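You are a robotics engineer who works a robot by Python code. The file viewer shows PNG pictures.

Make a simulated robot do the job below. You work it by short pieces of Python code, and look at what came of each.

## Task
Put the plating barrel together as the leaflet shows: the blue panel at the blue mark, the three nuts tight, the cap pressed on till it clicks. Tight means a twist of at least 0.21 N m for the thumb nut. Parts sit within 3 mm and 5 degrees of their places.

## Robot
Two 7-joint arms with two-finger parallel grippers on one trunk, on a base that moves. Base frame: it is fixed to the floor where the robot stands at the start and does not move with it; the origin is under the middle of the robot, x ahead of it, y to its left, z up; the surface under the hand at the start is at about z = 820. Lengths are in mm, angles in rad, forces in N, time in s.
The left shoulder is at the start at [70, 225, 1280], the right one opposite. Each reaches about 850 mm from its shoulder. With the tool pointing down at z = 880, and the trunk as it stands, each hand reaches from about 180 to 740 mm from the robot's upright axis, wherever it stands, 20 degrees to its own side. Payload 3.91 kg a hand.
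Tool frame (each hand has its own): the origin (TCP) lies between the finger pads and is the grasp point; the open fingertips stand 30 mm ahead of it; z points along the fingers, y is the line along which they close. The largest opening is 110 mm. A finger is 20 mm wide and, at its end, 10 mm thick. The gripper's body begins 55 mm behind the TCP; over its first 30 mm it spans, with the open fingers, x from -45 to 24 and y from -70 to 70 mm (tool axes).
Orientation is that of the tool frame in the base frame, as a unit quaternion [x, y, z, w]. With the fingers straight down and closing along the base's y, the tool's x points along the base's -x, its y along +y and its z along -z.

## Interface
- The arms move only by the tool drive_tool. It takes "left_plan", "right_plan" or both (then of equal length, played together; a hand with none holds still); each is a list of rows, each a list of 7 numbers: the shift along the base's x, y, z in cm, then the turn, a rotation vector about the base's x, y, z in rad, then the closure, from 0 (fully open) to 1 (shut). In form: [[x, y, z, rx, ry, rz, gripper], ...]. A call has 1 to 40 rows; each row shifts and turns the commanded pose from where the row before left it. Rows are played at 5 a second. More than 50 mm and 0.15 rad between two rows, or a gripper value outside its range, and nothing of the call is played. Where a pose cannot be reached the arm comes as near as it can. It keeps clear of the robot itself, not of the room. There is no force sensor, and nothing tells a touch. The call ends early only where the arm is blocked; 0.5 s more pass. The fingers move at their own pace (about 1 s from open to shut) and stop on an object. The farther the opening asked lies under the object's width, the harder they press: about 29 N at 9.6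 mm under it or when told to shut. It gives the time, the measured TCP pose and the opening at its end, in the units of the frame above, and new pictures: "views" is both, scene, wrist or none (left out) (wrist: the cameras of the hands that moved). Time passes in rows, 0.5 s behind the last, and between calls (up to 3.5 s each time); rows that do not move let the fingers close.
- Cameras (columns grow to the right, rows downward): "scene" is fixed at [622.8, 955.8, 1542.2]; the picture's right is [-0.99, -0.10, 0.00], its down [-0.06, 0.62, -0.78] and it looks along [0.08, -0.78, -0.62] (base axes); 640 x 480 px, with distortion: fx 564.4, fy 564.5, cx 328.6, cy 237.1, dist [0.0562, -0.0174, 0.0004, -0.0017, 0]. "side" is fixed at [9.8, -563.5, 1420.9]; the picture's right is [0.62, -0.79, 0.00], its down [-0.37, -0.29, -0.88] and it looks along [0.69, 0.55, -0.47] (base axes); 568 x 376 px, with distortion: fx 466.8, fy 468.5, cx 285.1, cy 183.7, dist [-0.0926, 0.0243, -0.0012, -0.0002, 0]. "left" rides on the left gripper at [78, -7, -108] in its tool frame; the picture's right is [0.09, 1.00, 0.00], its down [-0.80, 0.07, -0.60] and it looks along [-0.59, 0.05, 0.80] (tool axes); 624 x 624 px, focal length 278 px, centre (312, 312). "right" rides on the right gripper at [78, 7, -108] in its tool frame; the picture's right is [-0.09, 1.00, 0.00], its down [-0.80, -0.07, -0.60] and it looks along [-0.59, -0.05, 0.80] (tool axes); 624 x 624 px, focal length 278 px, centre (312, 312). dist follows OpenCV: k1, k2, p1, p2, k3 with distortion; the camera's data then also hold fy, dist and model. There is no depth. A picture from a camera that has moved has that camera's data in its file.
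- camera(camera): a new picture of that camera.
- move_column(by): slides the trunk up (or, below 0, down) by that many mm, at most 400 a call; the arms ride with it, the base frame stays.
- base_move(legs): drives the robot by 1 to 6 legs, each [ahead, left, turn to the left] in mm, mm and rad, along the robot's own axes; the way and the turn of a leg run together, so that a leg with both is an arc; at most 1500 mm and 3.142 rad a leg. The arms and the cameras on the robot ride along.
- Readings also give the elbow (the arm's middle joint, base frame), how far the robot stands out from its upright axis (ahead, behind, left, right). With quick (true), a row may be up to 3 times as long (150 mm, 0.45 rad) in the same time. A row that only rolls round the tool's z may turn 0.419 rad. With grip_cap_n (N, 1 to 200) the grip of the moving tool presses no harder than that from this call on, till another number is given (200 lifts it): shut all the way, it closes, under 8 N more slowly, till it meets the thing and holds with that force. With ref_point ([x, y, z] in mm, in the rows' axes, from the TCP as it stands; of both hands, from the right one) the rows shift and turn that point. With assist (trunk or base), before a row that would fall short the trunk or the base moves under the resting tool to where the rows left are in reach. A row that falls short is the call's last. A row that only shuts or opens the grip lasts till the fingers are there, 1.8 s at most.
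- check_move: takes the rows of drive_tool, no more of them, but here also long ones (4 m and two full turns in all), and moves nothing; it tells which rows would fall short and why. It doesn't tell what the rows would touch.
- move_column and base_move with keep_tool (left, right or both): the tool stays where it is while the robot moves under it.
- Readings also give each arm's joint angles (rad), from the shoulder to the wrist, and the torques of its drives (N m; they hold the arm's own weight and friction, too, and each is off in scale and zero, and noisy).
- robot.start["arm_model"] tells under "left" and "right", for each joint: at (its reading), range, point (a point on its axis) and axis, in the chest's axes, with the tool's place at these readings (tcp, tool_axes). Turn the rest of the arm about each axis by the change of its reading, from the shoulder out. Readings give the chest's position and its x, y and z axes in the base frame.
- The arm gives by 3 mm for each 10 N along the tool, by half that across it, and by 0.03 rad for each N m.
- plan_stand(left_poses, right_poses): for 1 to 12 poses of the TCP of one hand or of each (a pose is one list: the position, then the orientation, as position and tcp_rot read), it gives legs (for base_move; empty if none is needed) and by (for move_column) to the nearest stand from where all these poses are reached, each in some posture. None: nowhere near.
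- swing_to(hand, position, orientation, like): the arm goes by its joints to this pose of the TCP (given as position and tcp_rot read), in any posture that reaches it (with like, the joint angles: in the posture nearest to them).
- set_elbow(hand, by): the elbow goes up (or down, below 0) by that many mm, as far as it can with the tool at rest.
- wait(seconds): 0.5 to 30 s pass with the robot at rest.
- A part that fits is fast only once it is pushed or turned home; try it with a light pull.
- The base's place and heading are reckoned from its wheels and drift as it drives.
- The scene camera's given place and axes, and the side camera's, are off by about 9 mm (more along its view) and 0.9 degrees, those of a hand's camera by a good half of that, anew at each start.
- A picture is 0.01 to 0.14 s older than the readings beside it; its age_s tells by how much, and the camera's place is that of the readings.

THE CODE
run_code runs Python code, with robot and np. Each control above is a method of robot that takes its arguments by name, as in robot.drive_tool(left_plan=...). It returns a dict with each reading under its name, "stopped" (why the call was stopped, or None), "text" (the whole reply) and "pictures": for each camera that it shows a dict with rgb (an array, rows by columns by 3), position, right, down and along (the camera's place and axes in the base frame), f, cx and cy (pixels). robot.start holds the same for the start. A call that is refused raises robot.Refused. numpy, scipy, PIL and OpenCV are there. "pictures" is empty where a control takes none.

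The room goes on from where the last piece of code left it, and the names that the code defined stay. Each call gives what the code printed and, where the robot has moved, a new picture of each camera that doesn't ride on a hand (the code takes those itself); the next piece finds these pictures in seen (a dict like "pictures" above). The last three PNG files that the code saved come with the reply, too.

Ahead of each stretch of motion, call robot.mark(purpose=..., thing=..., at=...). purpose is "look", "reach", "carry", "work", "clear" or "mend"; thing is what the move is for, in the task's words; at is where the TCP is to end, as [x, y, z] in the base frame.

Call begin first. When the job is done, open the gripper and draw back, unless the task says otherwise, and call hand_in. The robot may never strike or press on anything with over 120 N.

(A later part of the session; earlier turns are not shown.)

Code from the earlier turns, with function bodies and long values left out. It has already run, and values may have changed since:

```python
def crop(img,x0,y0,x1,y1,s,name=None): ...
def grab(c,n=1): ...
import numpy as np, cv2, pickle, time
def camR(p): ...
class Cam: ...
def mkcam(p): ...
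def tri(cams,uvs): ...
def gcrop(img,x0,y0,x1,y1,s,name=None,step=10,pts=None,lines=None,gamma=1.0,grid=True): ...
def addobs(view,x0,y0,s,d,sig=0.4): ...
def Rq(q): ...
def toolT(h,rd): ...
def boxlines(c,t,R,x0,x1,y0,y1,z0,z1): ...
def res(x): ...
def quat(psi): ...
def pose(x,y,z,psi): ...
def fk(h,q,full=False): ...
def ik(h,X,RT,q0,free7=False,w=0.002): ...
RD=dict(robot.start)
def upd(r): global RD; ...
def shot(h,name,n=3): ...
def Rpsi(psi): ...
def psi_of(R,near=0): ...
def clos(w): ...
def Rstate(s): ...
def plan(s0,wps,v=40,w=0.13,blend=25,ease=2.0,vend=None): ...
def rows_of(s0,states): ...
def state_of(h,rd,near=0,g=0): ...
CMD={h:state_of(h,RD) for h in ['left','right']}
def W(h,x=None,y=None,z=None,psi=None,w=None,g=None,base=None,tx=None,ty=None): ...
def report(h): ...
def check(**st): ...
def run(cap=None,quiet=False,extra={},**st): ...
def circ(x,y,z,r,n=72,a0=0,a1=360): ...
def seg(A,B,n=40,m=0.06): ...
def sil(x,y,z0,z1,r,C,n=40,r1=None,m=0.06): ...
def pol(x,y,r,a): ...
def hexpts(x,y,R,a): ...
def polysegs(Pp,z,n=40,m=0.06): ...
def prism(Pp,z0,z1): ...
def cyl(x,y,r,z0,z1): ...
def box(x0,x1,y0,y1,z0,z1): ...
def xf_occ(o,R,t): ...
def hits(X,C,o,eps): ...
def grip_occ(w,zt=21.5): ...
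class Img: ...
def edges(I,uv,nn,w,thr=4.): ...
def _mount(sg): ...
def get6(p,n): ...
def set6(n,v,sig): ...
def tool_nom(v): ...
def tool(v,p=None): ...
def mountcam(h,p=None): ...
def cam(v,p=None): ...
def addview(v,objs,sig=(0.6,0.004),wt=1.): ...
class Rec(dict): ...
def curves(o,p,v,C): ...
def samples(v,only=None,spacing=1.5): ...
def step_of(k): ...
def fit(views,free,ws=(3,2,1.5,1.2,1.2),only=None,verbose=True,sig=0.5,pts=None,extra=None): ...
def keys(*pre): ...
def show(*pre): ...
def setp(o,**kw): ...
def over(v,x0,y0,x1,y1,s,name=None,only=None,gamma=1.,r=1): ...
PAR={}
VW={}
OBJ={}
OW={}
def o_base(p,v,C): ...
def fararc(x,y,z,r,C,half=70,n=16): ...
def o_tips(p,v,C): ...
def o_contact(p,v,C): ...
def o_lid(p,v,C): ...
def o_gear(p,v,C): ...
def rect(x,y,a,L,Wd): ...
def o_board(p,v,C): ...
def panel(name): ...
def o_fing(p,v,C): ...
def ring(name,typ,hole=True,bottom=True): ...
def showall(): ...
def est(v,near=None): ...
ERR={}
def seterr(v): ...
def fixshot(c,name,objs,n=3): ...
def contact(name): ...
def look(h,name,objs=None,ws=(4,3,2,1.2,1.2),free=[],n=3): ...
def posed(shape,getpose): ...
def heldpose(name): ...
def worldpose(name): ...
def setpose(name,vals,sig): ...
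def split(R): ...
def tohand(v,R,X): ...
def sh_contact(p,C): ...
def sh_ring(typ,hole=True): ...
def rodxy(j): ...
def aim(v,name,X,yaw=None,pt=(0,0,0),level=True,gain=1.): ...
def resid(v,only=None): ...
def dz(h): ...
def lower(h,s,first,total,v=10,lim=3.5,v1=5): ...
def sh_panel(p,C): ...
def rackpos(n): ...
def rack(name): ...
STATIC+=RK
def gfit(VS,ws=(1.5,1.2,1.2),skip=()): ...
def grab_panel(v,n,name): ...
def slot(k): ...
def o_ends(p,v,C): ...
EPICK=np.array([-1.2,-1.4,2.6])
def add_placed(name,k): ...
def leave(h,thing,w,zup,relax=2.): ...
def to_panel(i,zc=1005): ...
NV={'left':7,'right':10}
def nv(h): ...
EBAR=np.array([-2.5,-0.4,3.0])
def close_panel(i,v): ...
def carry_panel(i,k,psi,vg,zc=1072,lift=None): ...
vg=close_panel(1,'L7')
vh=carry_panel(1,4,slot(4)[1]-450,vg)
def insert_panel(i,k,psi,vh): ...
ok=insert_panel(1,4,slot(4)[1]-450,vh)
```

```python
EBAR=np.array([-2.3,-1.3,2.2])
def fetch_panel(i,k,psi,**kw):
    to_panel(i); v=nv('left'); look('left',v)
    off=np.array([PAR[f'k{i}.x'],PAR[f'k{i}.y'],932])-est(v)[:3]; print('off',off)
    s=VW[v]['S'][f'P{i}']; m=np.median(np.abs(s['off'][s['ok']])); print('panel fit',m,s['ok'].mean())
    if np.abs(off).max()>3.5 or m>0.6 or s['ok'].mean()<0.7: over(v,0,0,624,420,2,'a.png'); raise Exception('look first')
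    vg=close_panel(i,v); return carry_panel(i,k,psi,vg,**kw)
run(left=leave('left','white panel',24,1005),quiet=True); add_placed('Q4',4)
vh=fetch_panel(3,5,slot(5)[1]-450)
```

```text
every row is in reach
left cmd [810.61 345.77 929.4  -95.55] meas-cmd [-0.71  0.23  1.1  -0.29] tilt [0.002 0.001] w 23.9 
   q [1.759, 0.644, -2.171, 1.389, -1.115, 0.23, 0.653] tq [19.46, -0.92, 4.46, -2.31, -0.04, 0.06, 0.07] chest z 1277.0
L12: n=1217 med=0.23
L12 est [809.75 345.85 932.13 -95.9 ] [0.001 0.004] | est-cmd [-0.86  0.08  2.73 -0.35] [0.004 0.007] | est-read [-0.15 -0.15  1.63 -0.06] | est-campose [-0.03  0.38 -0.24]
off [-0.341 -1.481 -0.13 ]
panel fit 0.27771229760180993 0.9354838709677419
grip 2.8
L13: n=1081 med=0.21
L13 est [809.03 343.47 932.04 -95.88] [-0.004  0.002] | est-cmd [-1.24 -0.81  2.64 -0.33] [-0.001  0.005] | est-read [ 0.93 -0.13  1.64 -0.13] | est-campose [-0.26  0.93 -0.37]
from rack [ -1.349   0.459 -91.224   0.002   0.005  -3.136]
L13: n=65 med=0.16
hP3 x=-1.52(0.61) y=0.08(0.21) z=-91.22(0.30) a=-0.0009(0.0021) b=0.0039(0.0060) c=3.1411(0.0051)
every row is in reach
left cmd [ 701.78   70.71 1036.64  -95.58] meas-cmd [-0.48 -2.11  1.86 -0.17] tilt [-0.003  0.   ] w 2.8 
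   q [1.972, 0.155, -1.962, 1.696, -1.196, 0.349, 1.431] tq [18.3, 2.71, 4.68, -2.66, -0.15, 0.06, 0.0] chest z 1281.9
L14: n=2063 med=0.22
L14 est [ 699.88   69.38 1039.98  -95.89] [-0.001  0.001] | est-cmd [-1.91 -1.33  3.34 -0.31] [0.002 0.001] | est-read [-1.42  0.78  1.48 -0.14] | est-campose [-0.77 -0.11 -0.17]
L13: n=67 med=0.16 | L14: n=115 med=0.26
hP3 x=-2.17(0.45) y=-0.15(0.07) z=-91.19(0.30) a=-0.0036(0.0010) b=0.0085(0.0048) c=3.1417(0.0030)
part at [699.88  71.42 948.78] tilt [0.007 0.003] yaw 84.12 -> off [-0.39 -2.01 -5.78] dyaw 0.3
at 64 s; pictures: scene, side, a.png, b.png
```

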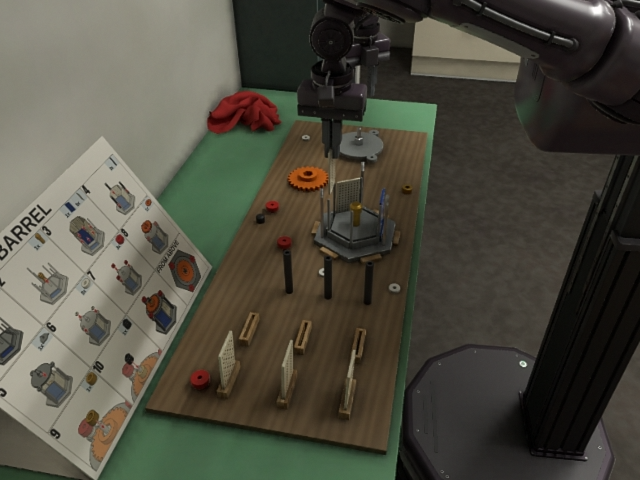

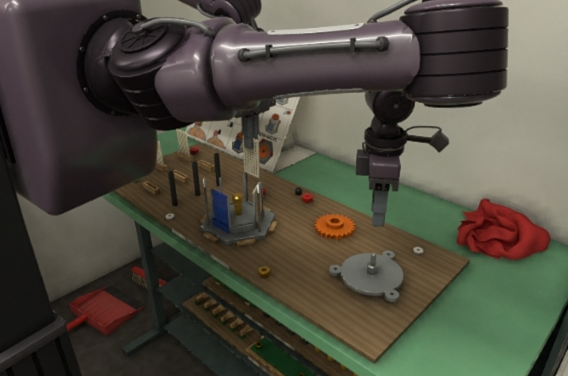

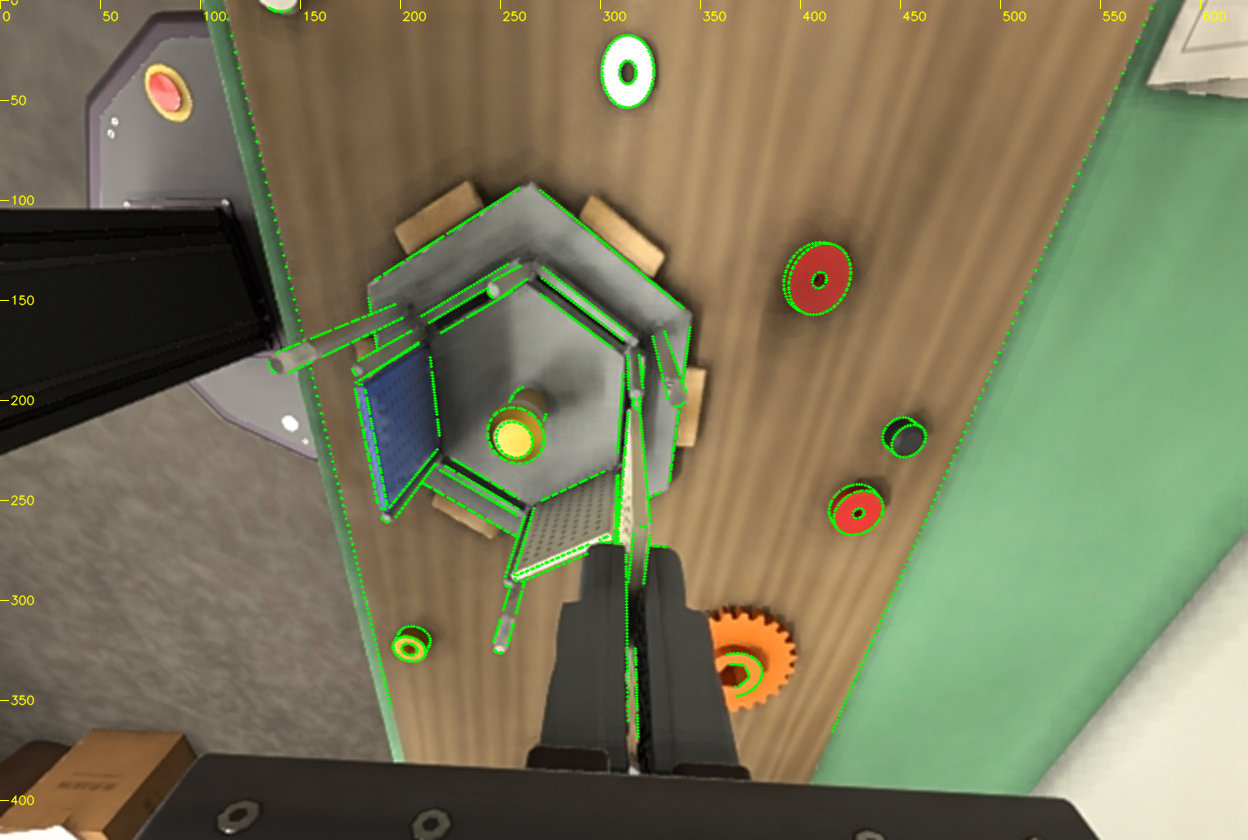

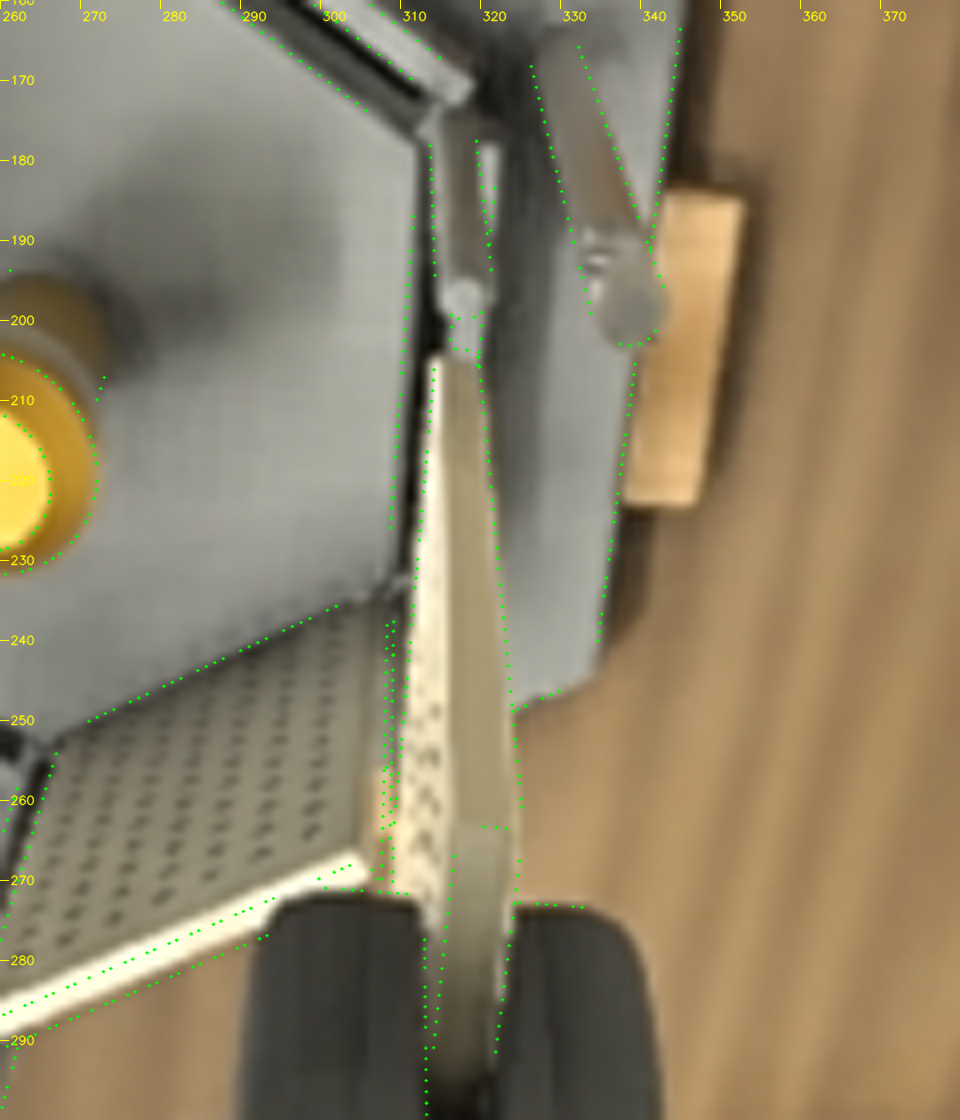

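```python
PAR['hP3.x']=-1.5;PAR['hP3.b']=0.004
fit([vh],keys('Q4','Q2'),only=['Q4','Q2'],ws=(3,2,1.5,1.2)); show('Q4','Q2')
ok=insert_panel(3,5,slot(5)[1]-450,vh); print(ok)
```

```text
L14: n=241 med=0.15
Q4 x=671.95(0.31) y=31.08(0.63) z=12.44(0.83) a=-0.0255(0.0087) b=0.0073(0.0054) c=3.5571(0.0045)
Q2 x=605.17(0.52) y=78.76(0.43) z=10.91(0.70) a=0.0141(0.0055) b=-0.0170(0.0067) c=1.4707(0.0036)
part at [699.81  70.75 948.79] tilt [0.003 0.004] yaw 84.12 -> off [-0.32 -1.34 -5.79] dyaw 0.3
L15: n=2126 med=0.23
L15 est [700.01  69.02 963.   -95.88] [-0.     0.001] | est-cmd [-1.11 -0.61  3.55 -0.6 ] [0.006 0.005] | est-read [-1.49 -0.08  1.7  -0.13] | est-campose [-2.49  0.67  0.33]
part at [699.94  70.51 871.81] tilt [0.004 0.004] yaw 84.12 -> off [-0.46 -1.1  -2.22] dyaw 0.29
after first: dz 2.17 [18.18, 1.46, 4.7, -1.21, -0.03, 0.38, 0.09]
left cmd [700.66  68.53 937.73 -94.99] meas-cmd [-1.16 -3.13  5.57 -0.27] tilt [-0.    -0.006] w 2.8 
   q [1.806, 0.087, -2.091, 1.623, -1.059, 0.202, 1.436] tq [14.7, 0.53, 3.44, -0.5, 0.19, 0.51, 0.1] chest z 1277.6
L16: n=2009 med=0.26
L16 est [699.57  67.46 944.01 -95.39] [ 0.001 -0.001] | est-cmd [-1.09 -1.06  6.28 -0.4 ] [0.007 0.003] | est-read [ 0.07  2.06  0.71 -0.13] | est-campose [-1.83  0.42 -1.22]
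part at [699.68  69.1  852.82] tilt [0.006 0.002] yaw 84.61 -> off [-0.2   0.31 -1.1 ] dyaw -0.2
True
at 67 s; pictures: scene, side, b.png
```

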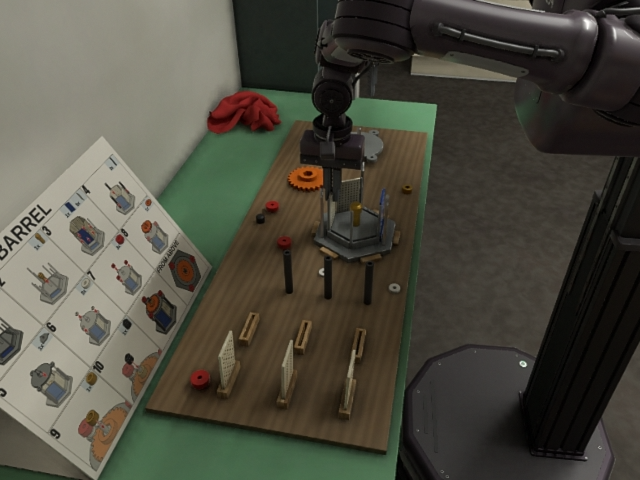

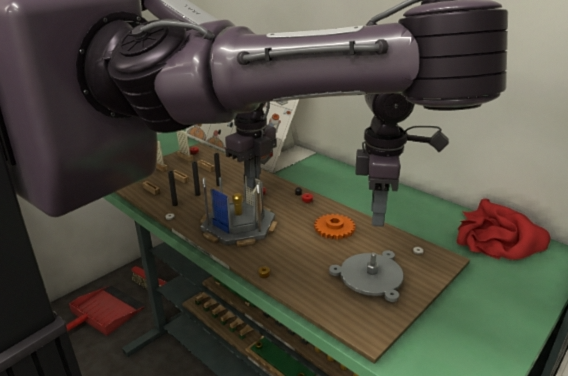

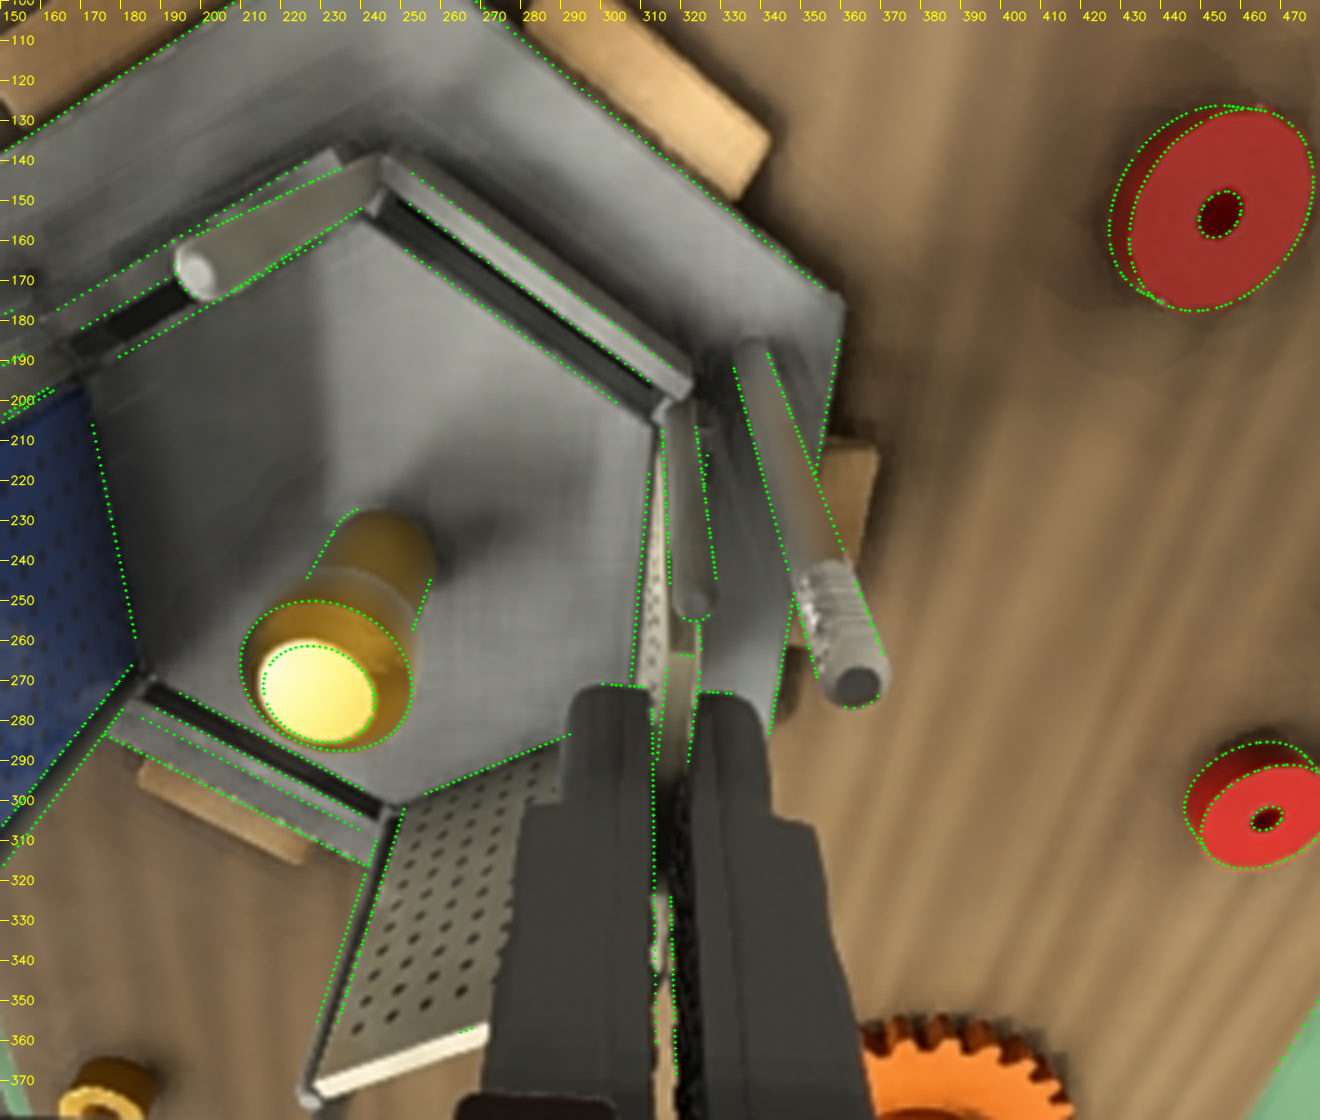

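```python
run(left=leave('left','white panel',24,1005),quiet=True); add_placed('Q5',5)
EPICK=np.array([-1.1,-0.6,2.6])
vh=fetch_panel(6,3,slot(3)[1]-270)
```

```text
every row is in reach
left cmd [820.18 444.63 929.4  -95.55] meas-cmd [-1.78 -2.03  0.4   0.2 ] tilt [-0.004 -0.004] w 23.8 
   q [1.744, 0.764, -2.19, 1.232, -1.126, 0.278, 0.401] tq [19.41, -1.17, 4.26, -2.55, -0.17, 0.04, 0.06] chest z 1276.7
L17: n=1247 med=0.26
L17 est [819.68 443.8  931.25 -95.45] [-0.001 -0.001] | est-cmd [-0.5  -0.82  1.85  0.1 ] [0.002 0.002] | est-read [ 1.28  1.2   1.45 -0.1 ] | est-campose [-0.45  2.52 -1.17]
off [-0.599  0.223  0.747]
panel fit 0.35309014353395335 0.967741935483871
grip 3.0
L18: n=1044 med=0.29
L18 est [818.51 442.12 931.81 -95.97] [-0.001  0.001] | est-cmd [-1.07 -2.73  2.41 -0.42] [0.002 0.004] | est-read [-0.59 -0.28  1.61 -0.22] | est-campose [0.21 0.45 0.12]
from rack [ -2.03    0.414 -91.005   0.001   0.001  -3.135]
L18: n=68 med=0.15
hP6 x=-1.95(0.62) y=0.26(0.19) z=-90.98(0.30) a=0.0014(0.0021) b=0.0040(0.0062) c=3.1401(0.0037)
every row is in reach
left cmd [ 627.02   36.77 1036.4   -35.58] meas-cmd [ 0.18 -3.57  1.6  -0.05] tilt [-0.004  0.006] w 3.0 
   q [1.96, 0.093, -1.859, 1.864, -1.211, 0.297, 2.719] tq [16.55, 3.23, 4.81, -2.27, -0.13, 0.07, -0.01] chest z 1280.4
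L19: n=2607 med=0.27
L19 est [ 625.08   34.54 1038.54  -35.86] [-0.007  0.002] | est-cmd [-1.94 -2.23  2.14 -0.28] [-0.004  0.002] | est-read [-2.12  1.34  0.54 -0.23] | est-campose [-3.4   0.43 -2.37]
L18: n=69 med=0.68 | L19: n=119 med=0.22
hP6 x=-1.96(0.24) y=-0.21(0.06) z=-90.99(0.30) a=-0.0014(0.0009) b=0.0021(0.0027) c=3.1442(0.0025)
part at [623.2   34.86 947.55] tilt [-0.007  0.004] yaw 144.29 -> off [ 1.52  0.61 -4.55] dyaw 0.13
at 79 s; pictures: scene, side, a.png, b.png
```

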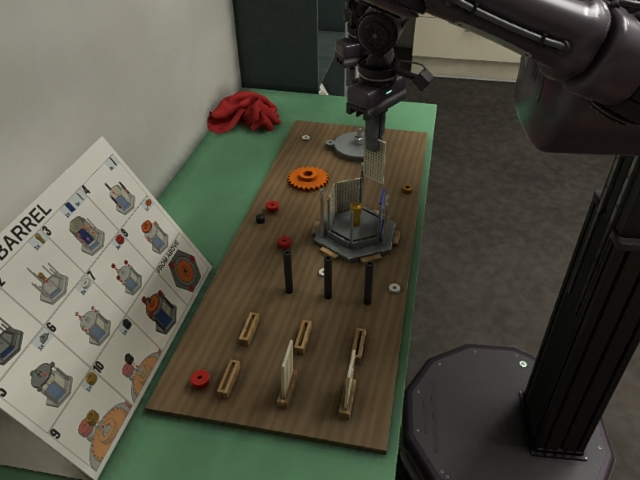

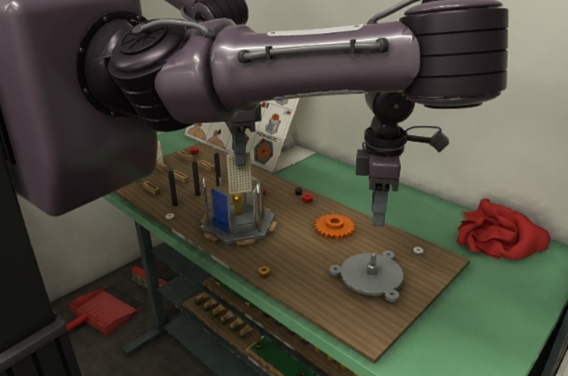

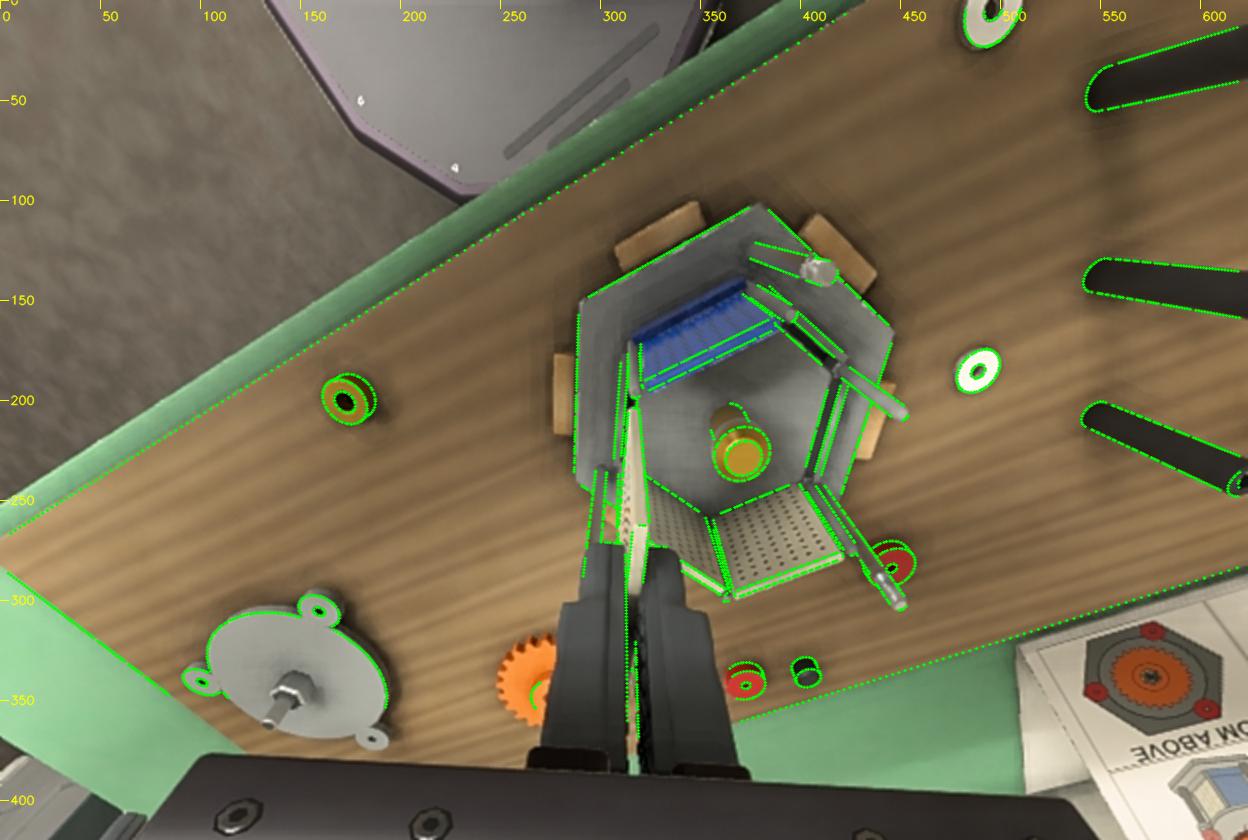

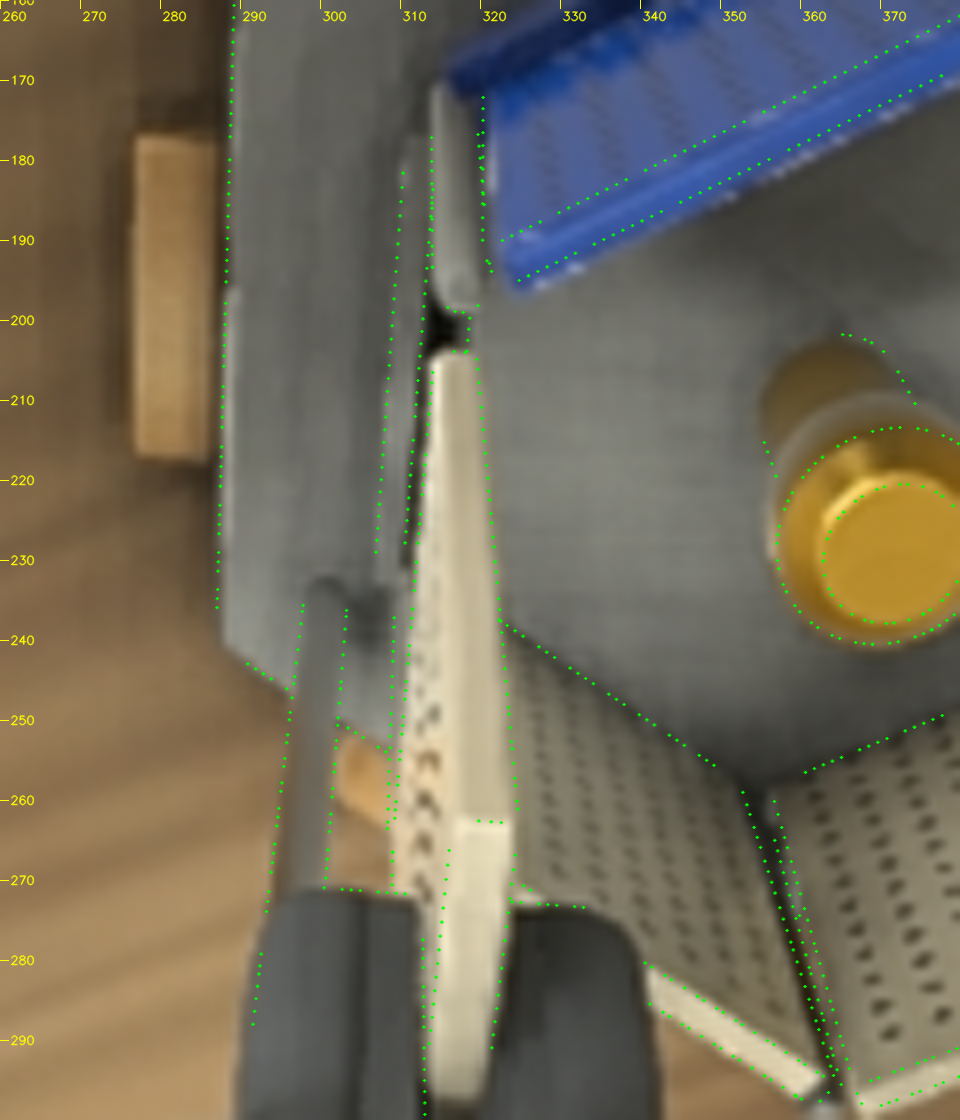

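```python
fit([vh],keys('Q4','Q2','Q5'),only=['Q4','Q2','Q5'],ws=(3,2,1.5,1.2)); show('Q4','Q2','Q5')
for k in range(6): OW[f'Q{k}']=0.1
OW['pK']=0.3
fit([vh],keys(vh),ws=(1.5,1.2))
ok=insert_panel(6,3,slot(3)[1]-270,vh); print(ok)
```

```text
L19: n=319 med=0.10
Q4 x=671.85(0.66) y=30.61(0.33) z=11.29(0.95) a=-0.0189(0.0043) b=-0.0042(0.0111) c=3.5668(0.0067)
Q2 x=605.22(0.40) y=78.58(0.25) z=12.20(0.77) a=0.0044(0.0041) b=-0.0044(0.0055) c=1.4711(0.0036)
Q5 x=699.22(0.62) y=68.91(0.21) z=12.77(0.71) a=0.0012(0.0034) b=0.0017(0.0092) c=4.6157(0.0048)
L19: n=2639 med=0.24
part at [623.36  34.84 947.74] tilt [-0.007  0.006] yaw 144.3 -> off [ 1.36  0.63 -4.74] dyaw 0.12
L20: n=2118 med=0.25
L20 est [626.8   35.3  961.61 -35.79] [ 0.002 -0.003] | est-cmd [-1.06 -1.45  1.35 -0.32] [-0.003  0.002] | est-read [-1.2   0.5   2.51 -0.16] | est-campose [-0.79  1.22  0.25]
part at [625.38  36.41 870.62] tilt [ 0.002 -0.001] yaw 144.36 -> off [-0.67 -0.94 -1.03] dyaw 0.06
after first: dz 0.87 [16.23, 2.38, 4.45, -1.38, -0.24, 0.02, 0.01]
left cmd [627.2   35.81 939.73 -35.41] meas-cmd [-0.7  -1.71  1.57 -0.23] tilt [-0.001 -0.004] w 3.0 
   q [1.777, 0.016, -2.019, 1.773, -1.098, 0.11, 2.688] tq [15.44, 2.37, 3.94, -1.41, -0.06, -0.17, 0.0] chest z 1281.3
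L21: n=1908 med=0.27
L21 est [625.86  34.22 943.43 -35.79] [ 0.002 -0.002] | est-cmd [-1.34 -1.6   3.69 -0.38] [-0.002  0.004] | est-read [-0.64  0.12  2.13 -0.15] | est-campose [-0.95  1.29 -0.72]
part at [624.33  35.35 852.44] tilt [0.002 0.001] yaw 144.36 -> off [ 0.39  0.11 -0.72] dyaw 0.05
True
at 82 s; pictures: scene, side, b.png
```

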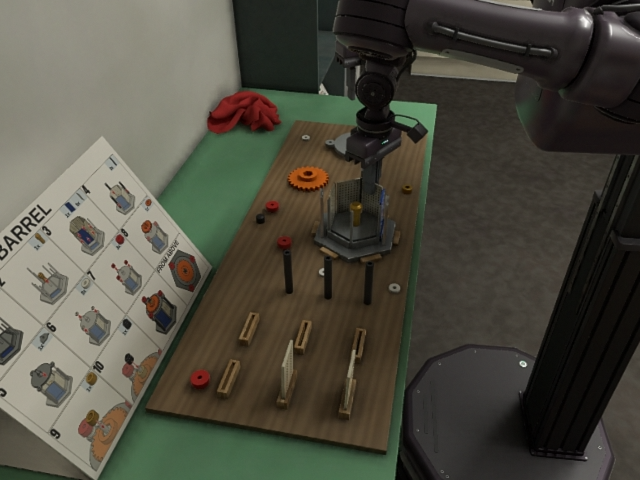

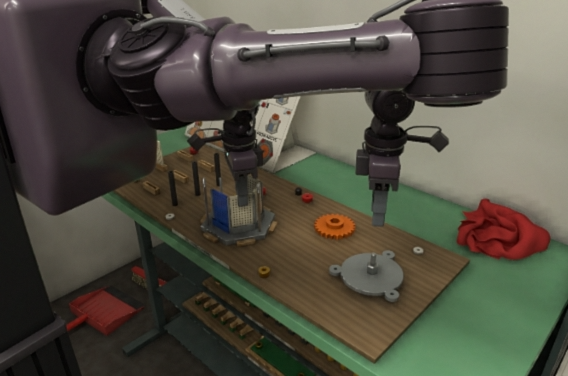

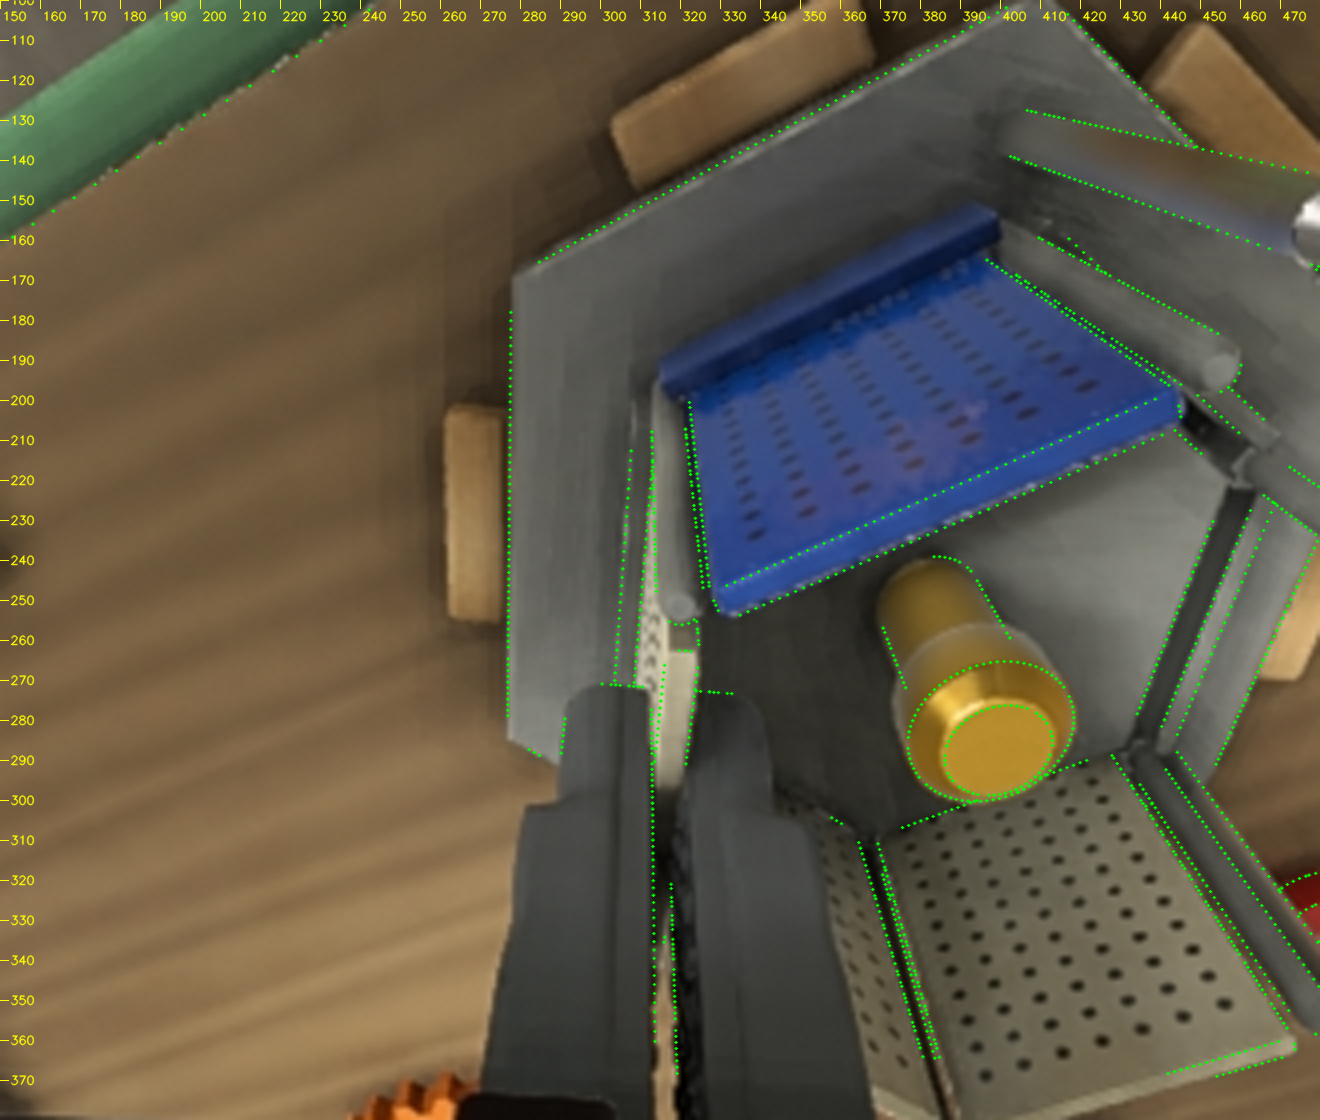

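```python
run(left=leave('left','white panel',24,1005),quiet=True); add_placed('Q3',3)
vh=fetch_panel(5,0,slot(0)[1]-90)
```

```text
every row is in reach
left cmd [730.63 453.34 929.4  -95.55] meas-cmd [-2.23 -3.44  0.4   0.12] tilt [-0.003  0.   ] w 23.8 
   q [1.806, 1.068, -2.171, 1.644, -1.168, 0.086, 0.466] tq [15.19, -1.9, 4.97, -0.74, -0.16, -0.02, 0.07] chest z 1279.7
L22: n=1281 med=0.27
L22 est [728.76 451.06 931.59 -95.47] [-0.001 -0.   ] | est-cmd [-1.87 -2.28  2.19  0.08] [0.002 0.003] | est-read [ 0.36  1.16  1.79 -0.04] | est-campose [-0.66  0.55 -1.06]
off [0.775 1.679 0.411]
panel fit 0.5066078379432175 0.9838709677419355
grip 2.8
L23: n=1078 med=0.26
L23 est [730.14 452.48 932.   -95.55] [-0.001  0.004] | est-cmd [-1.26 -2.54  2.6  -0.  ] [0.002 0.007] | est-read [ 1.14 -1.02  1.   -0.12] | est-campose [ 0.59  1.25 -0.46]
from rack [ -0.299  -0.228 -91.194   0.004   0.001   3.141]
L23: n=63 med=0.17
hP5 x=-0.26(0.61) y=0.09(0.20) z=-91.17(0.30) a=-0.0000(0.0020) b=0.0022(0.0060) c=3.1411(0.0052)
every row is in reach
left cmd [ 682.19  113.88 1036.6   -35.58] meas-cmd [-0.79 -2.08  1.1   0.06] tilt [-0.004  0.007] w 2.8 
   q [1.988, 0.304, -1.962, 1.859, -1.204, 0.311, 2.485] tq [17.65, 2.0, 4.6, -2.34, -0.14, 0.08, -0.02] chest z 1279.6
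L24: n=2760 med=0.25
L24 est [ 680.83  111.3  1039.49  -35.7 ] [-0.005  0.007] | est-cmd [-1.36 -2.58  2.9  -0.11] [-0.002  0.007] | est-read [-0.57 -0.5   1.79 -0.17] | est-campose [-1.73 -0.03 -0.23]
L23: n=63 med=0.25 | L24: n=111 med=0.21
hP5 x=-0.70(0.24) y=-0.13(0.06) z=-91.17(0.30) a=-0.0004(0.0009) b=0.0053(0.0027) c=3.1389(0.0028)
part at [679.56 111.14 948.33] tilt [-0.002  0.011] yaw 144.15 -> off [ 0.32  1.43 -5.33] dyaw 0.27
at 93 s; pictures: scene, side, a.png, b.png
```

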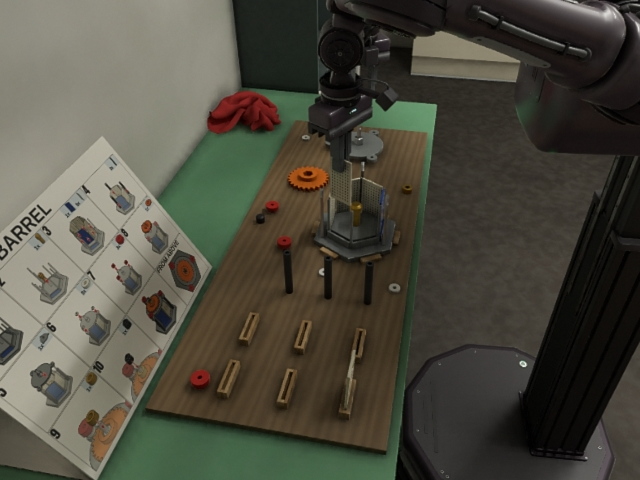

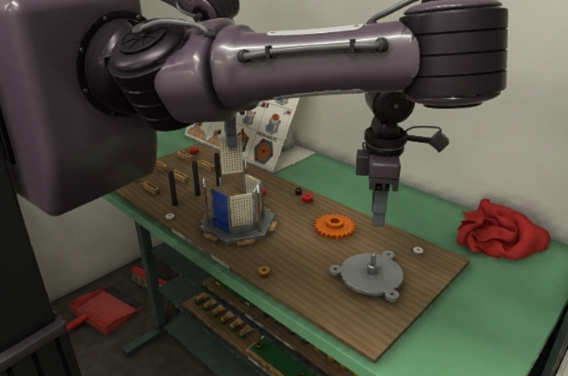

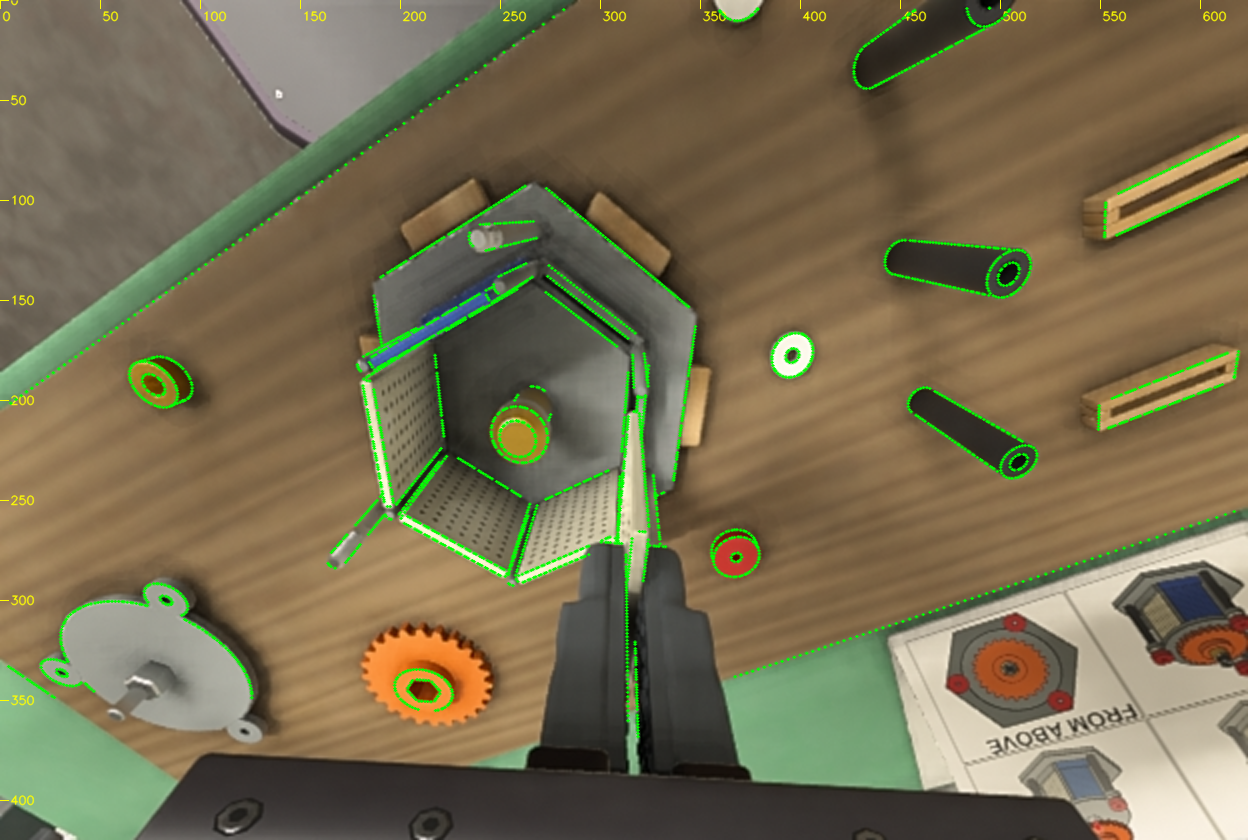

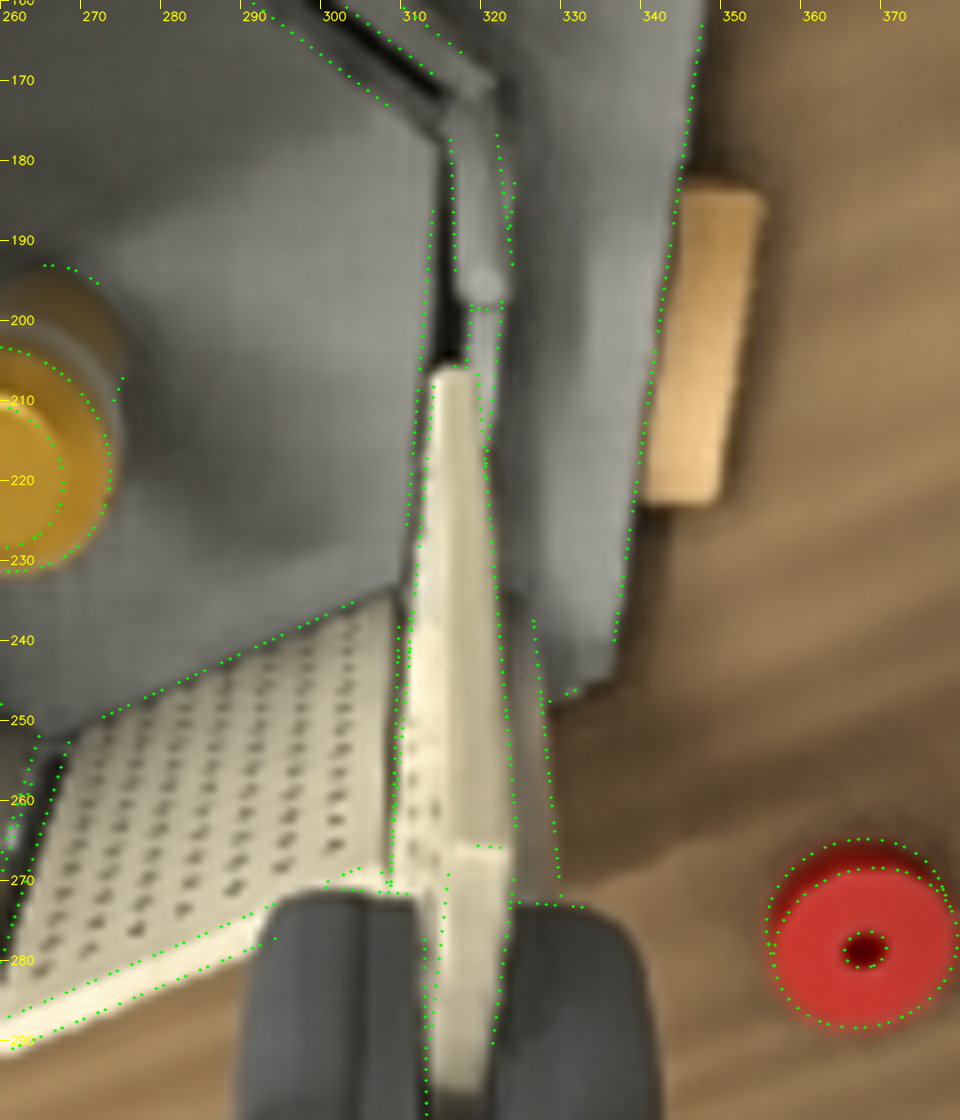

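```python
ok=insert_panel(5,0,slot(0)[1]-90,vh); print(ok)
```

```text
part at [679.56 111.14 948.33] tilt [-0.002  0.011] yaw 144.15 -> off [ 0.32  1.43 -5.33] dyaw 0.27
L25: n=2512 med=0.31
L25 est [679.33 113.31 962.66 -35.72] [-0.001 -0.005] | est-cmd [-2.15 -1.79  2.8  -0.4 ] [0.    0.006] | est-read [ 0.23  0.71  2.46 -0.19] | est-campose [-1.26  0.98  0.58]
part at [679.19 113.56 871.49] tilt [ 0.002 -0.001] yaw 144.13 -> off [ 0.69 -0.99 -1.9 ] dyaw 0.29
after first: dz 1.34 [17.61, 0.89, 4.57, -1.44, -0.13, 0.02, 0.08]
left cmd [682.17 114.12 938.46 -35.03] meas-cmd [-0.67 -2.52  3.54  0.12] tilt [ 0.003 -0.005] w 2.8 
   q [1.801, 0.246, -2.082, 1.785, -1.084, 0.117, 2.473] tq [15.14, 0.38, 3.64, -1.38, 0.14, 0.08, -0.01] chest z 1279.6
L26: n=2156 med=0.36
L26 est [680.25 112.44 943.92 -35.25] [ 0.001 -0.006] | est-cmd [-1.92 -1.67  5.45 -0.22] [0.002 0.006] | est-read [-1.25  0.84  1.92 -0.33] | est-campose [-1.18  0.12 -0.11]
part at [680.13 112.82 852.75] tilt [ 0.004 -0.001] yaw 144.6 -> off [-0.24 -0.25 -1.03] dyaw -0.18
True
at 97 s; pictures: scene, side, b.png
```

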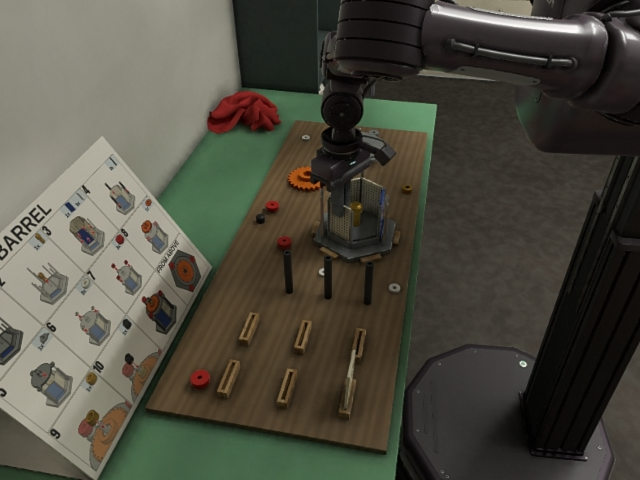

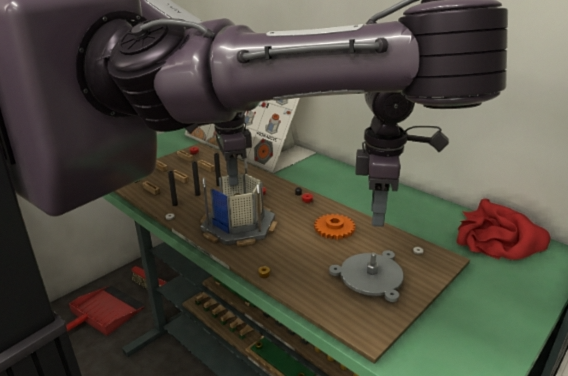

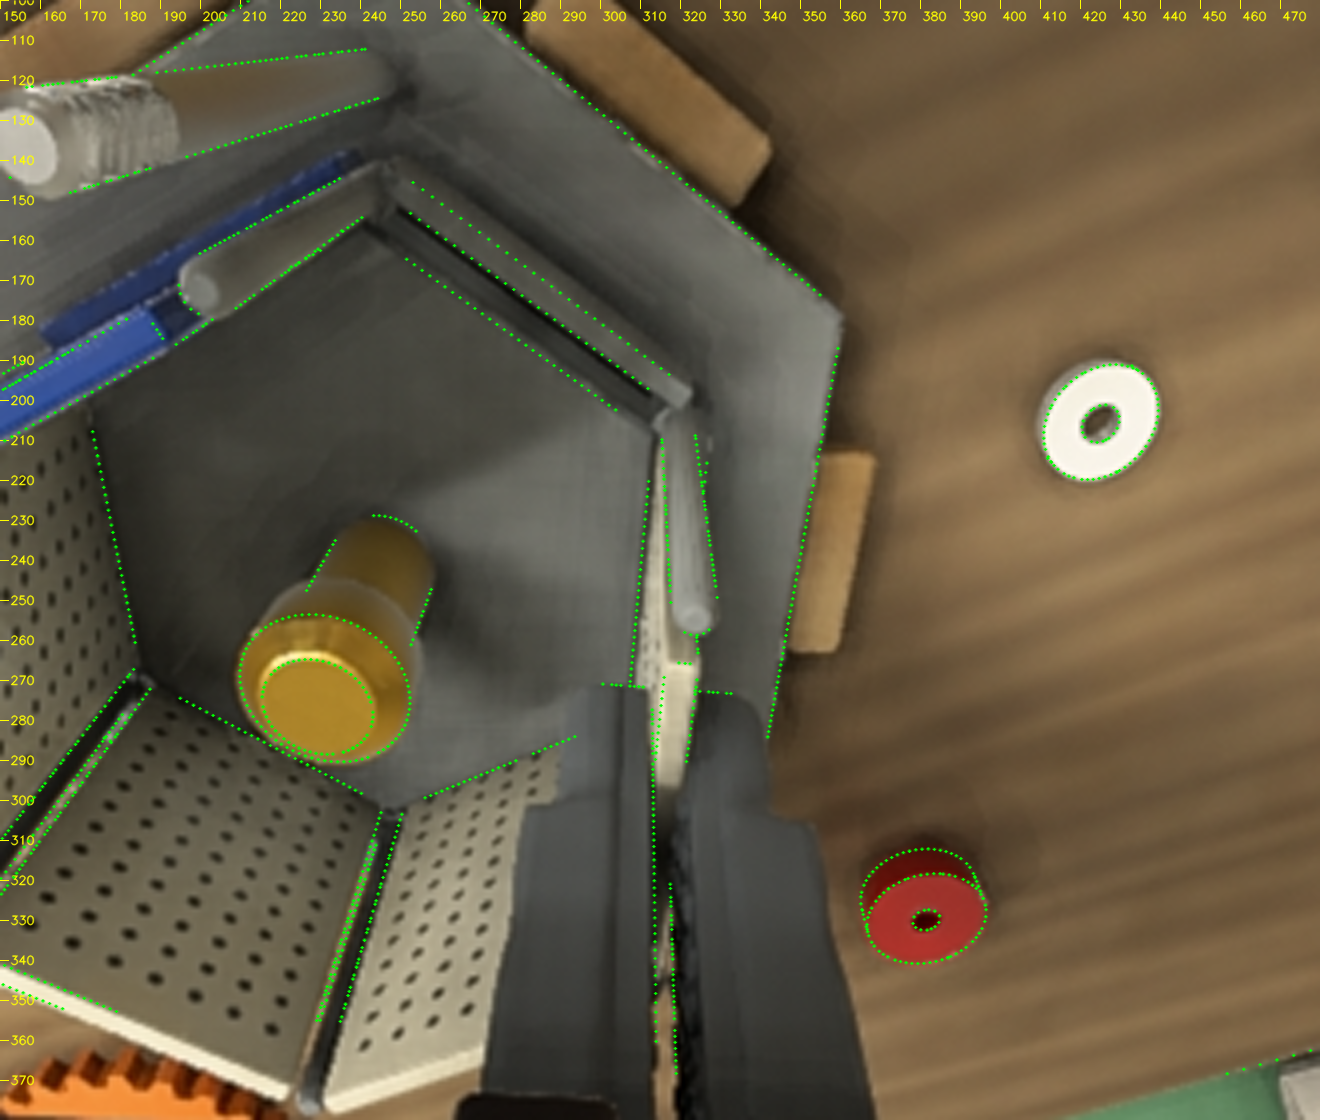

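```python
run(left=leave('left','white panel',24,1005),quiet=True); add_placed('Q0',0)
EPICK=np.array([-2.2,-1.8,2.3])
to_panel(4); v=nv('left'); look('left',v)
off=np.array([PAR['k4.x'],PAR['k4.y'],932])-est(v)[:3]; print('off',off)
over(v,0,0,624,420,2,'a.png');
```

```text
every row is in reach
left cmd [641.45 463.35 929.7  -95.55] meas-cmd [ 0.55 -2.65  0.1  -0.2 ] tilt [ 0.003 -0.   ] w 24.0 
   q [1.883, 1.354, -2.217, 1.946, -1.227, -0.063, 0.461] tq [10.93, -3.04, 4.9, 0.3, -0.09, 0.06, 0.06] chest z 1279.2
L27: n=1070 med=0.30
L27 est [641.93 462.53 932.74 -95.88] [0.002 0.003] | est-cmd [ 0.47 -0.82  3.04 -0.33] [0.005 0.006] | est-read [-0.07  1.83  2.94 -0.13] | est-campose [-0.84  0.81  0.33]
off [-2.674 -0.977 -0.743]
at 102 s; pictures: scene, side, a.png
```

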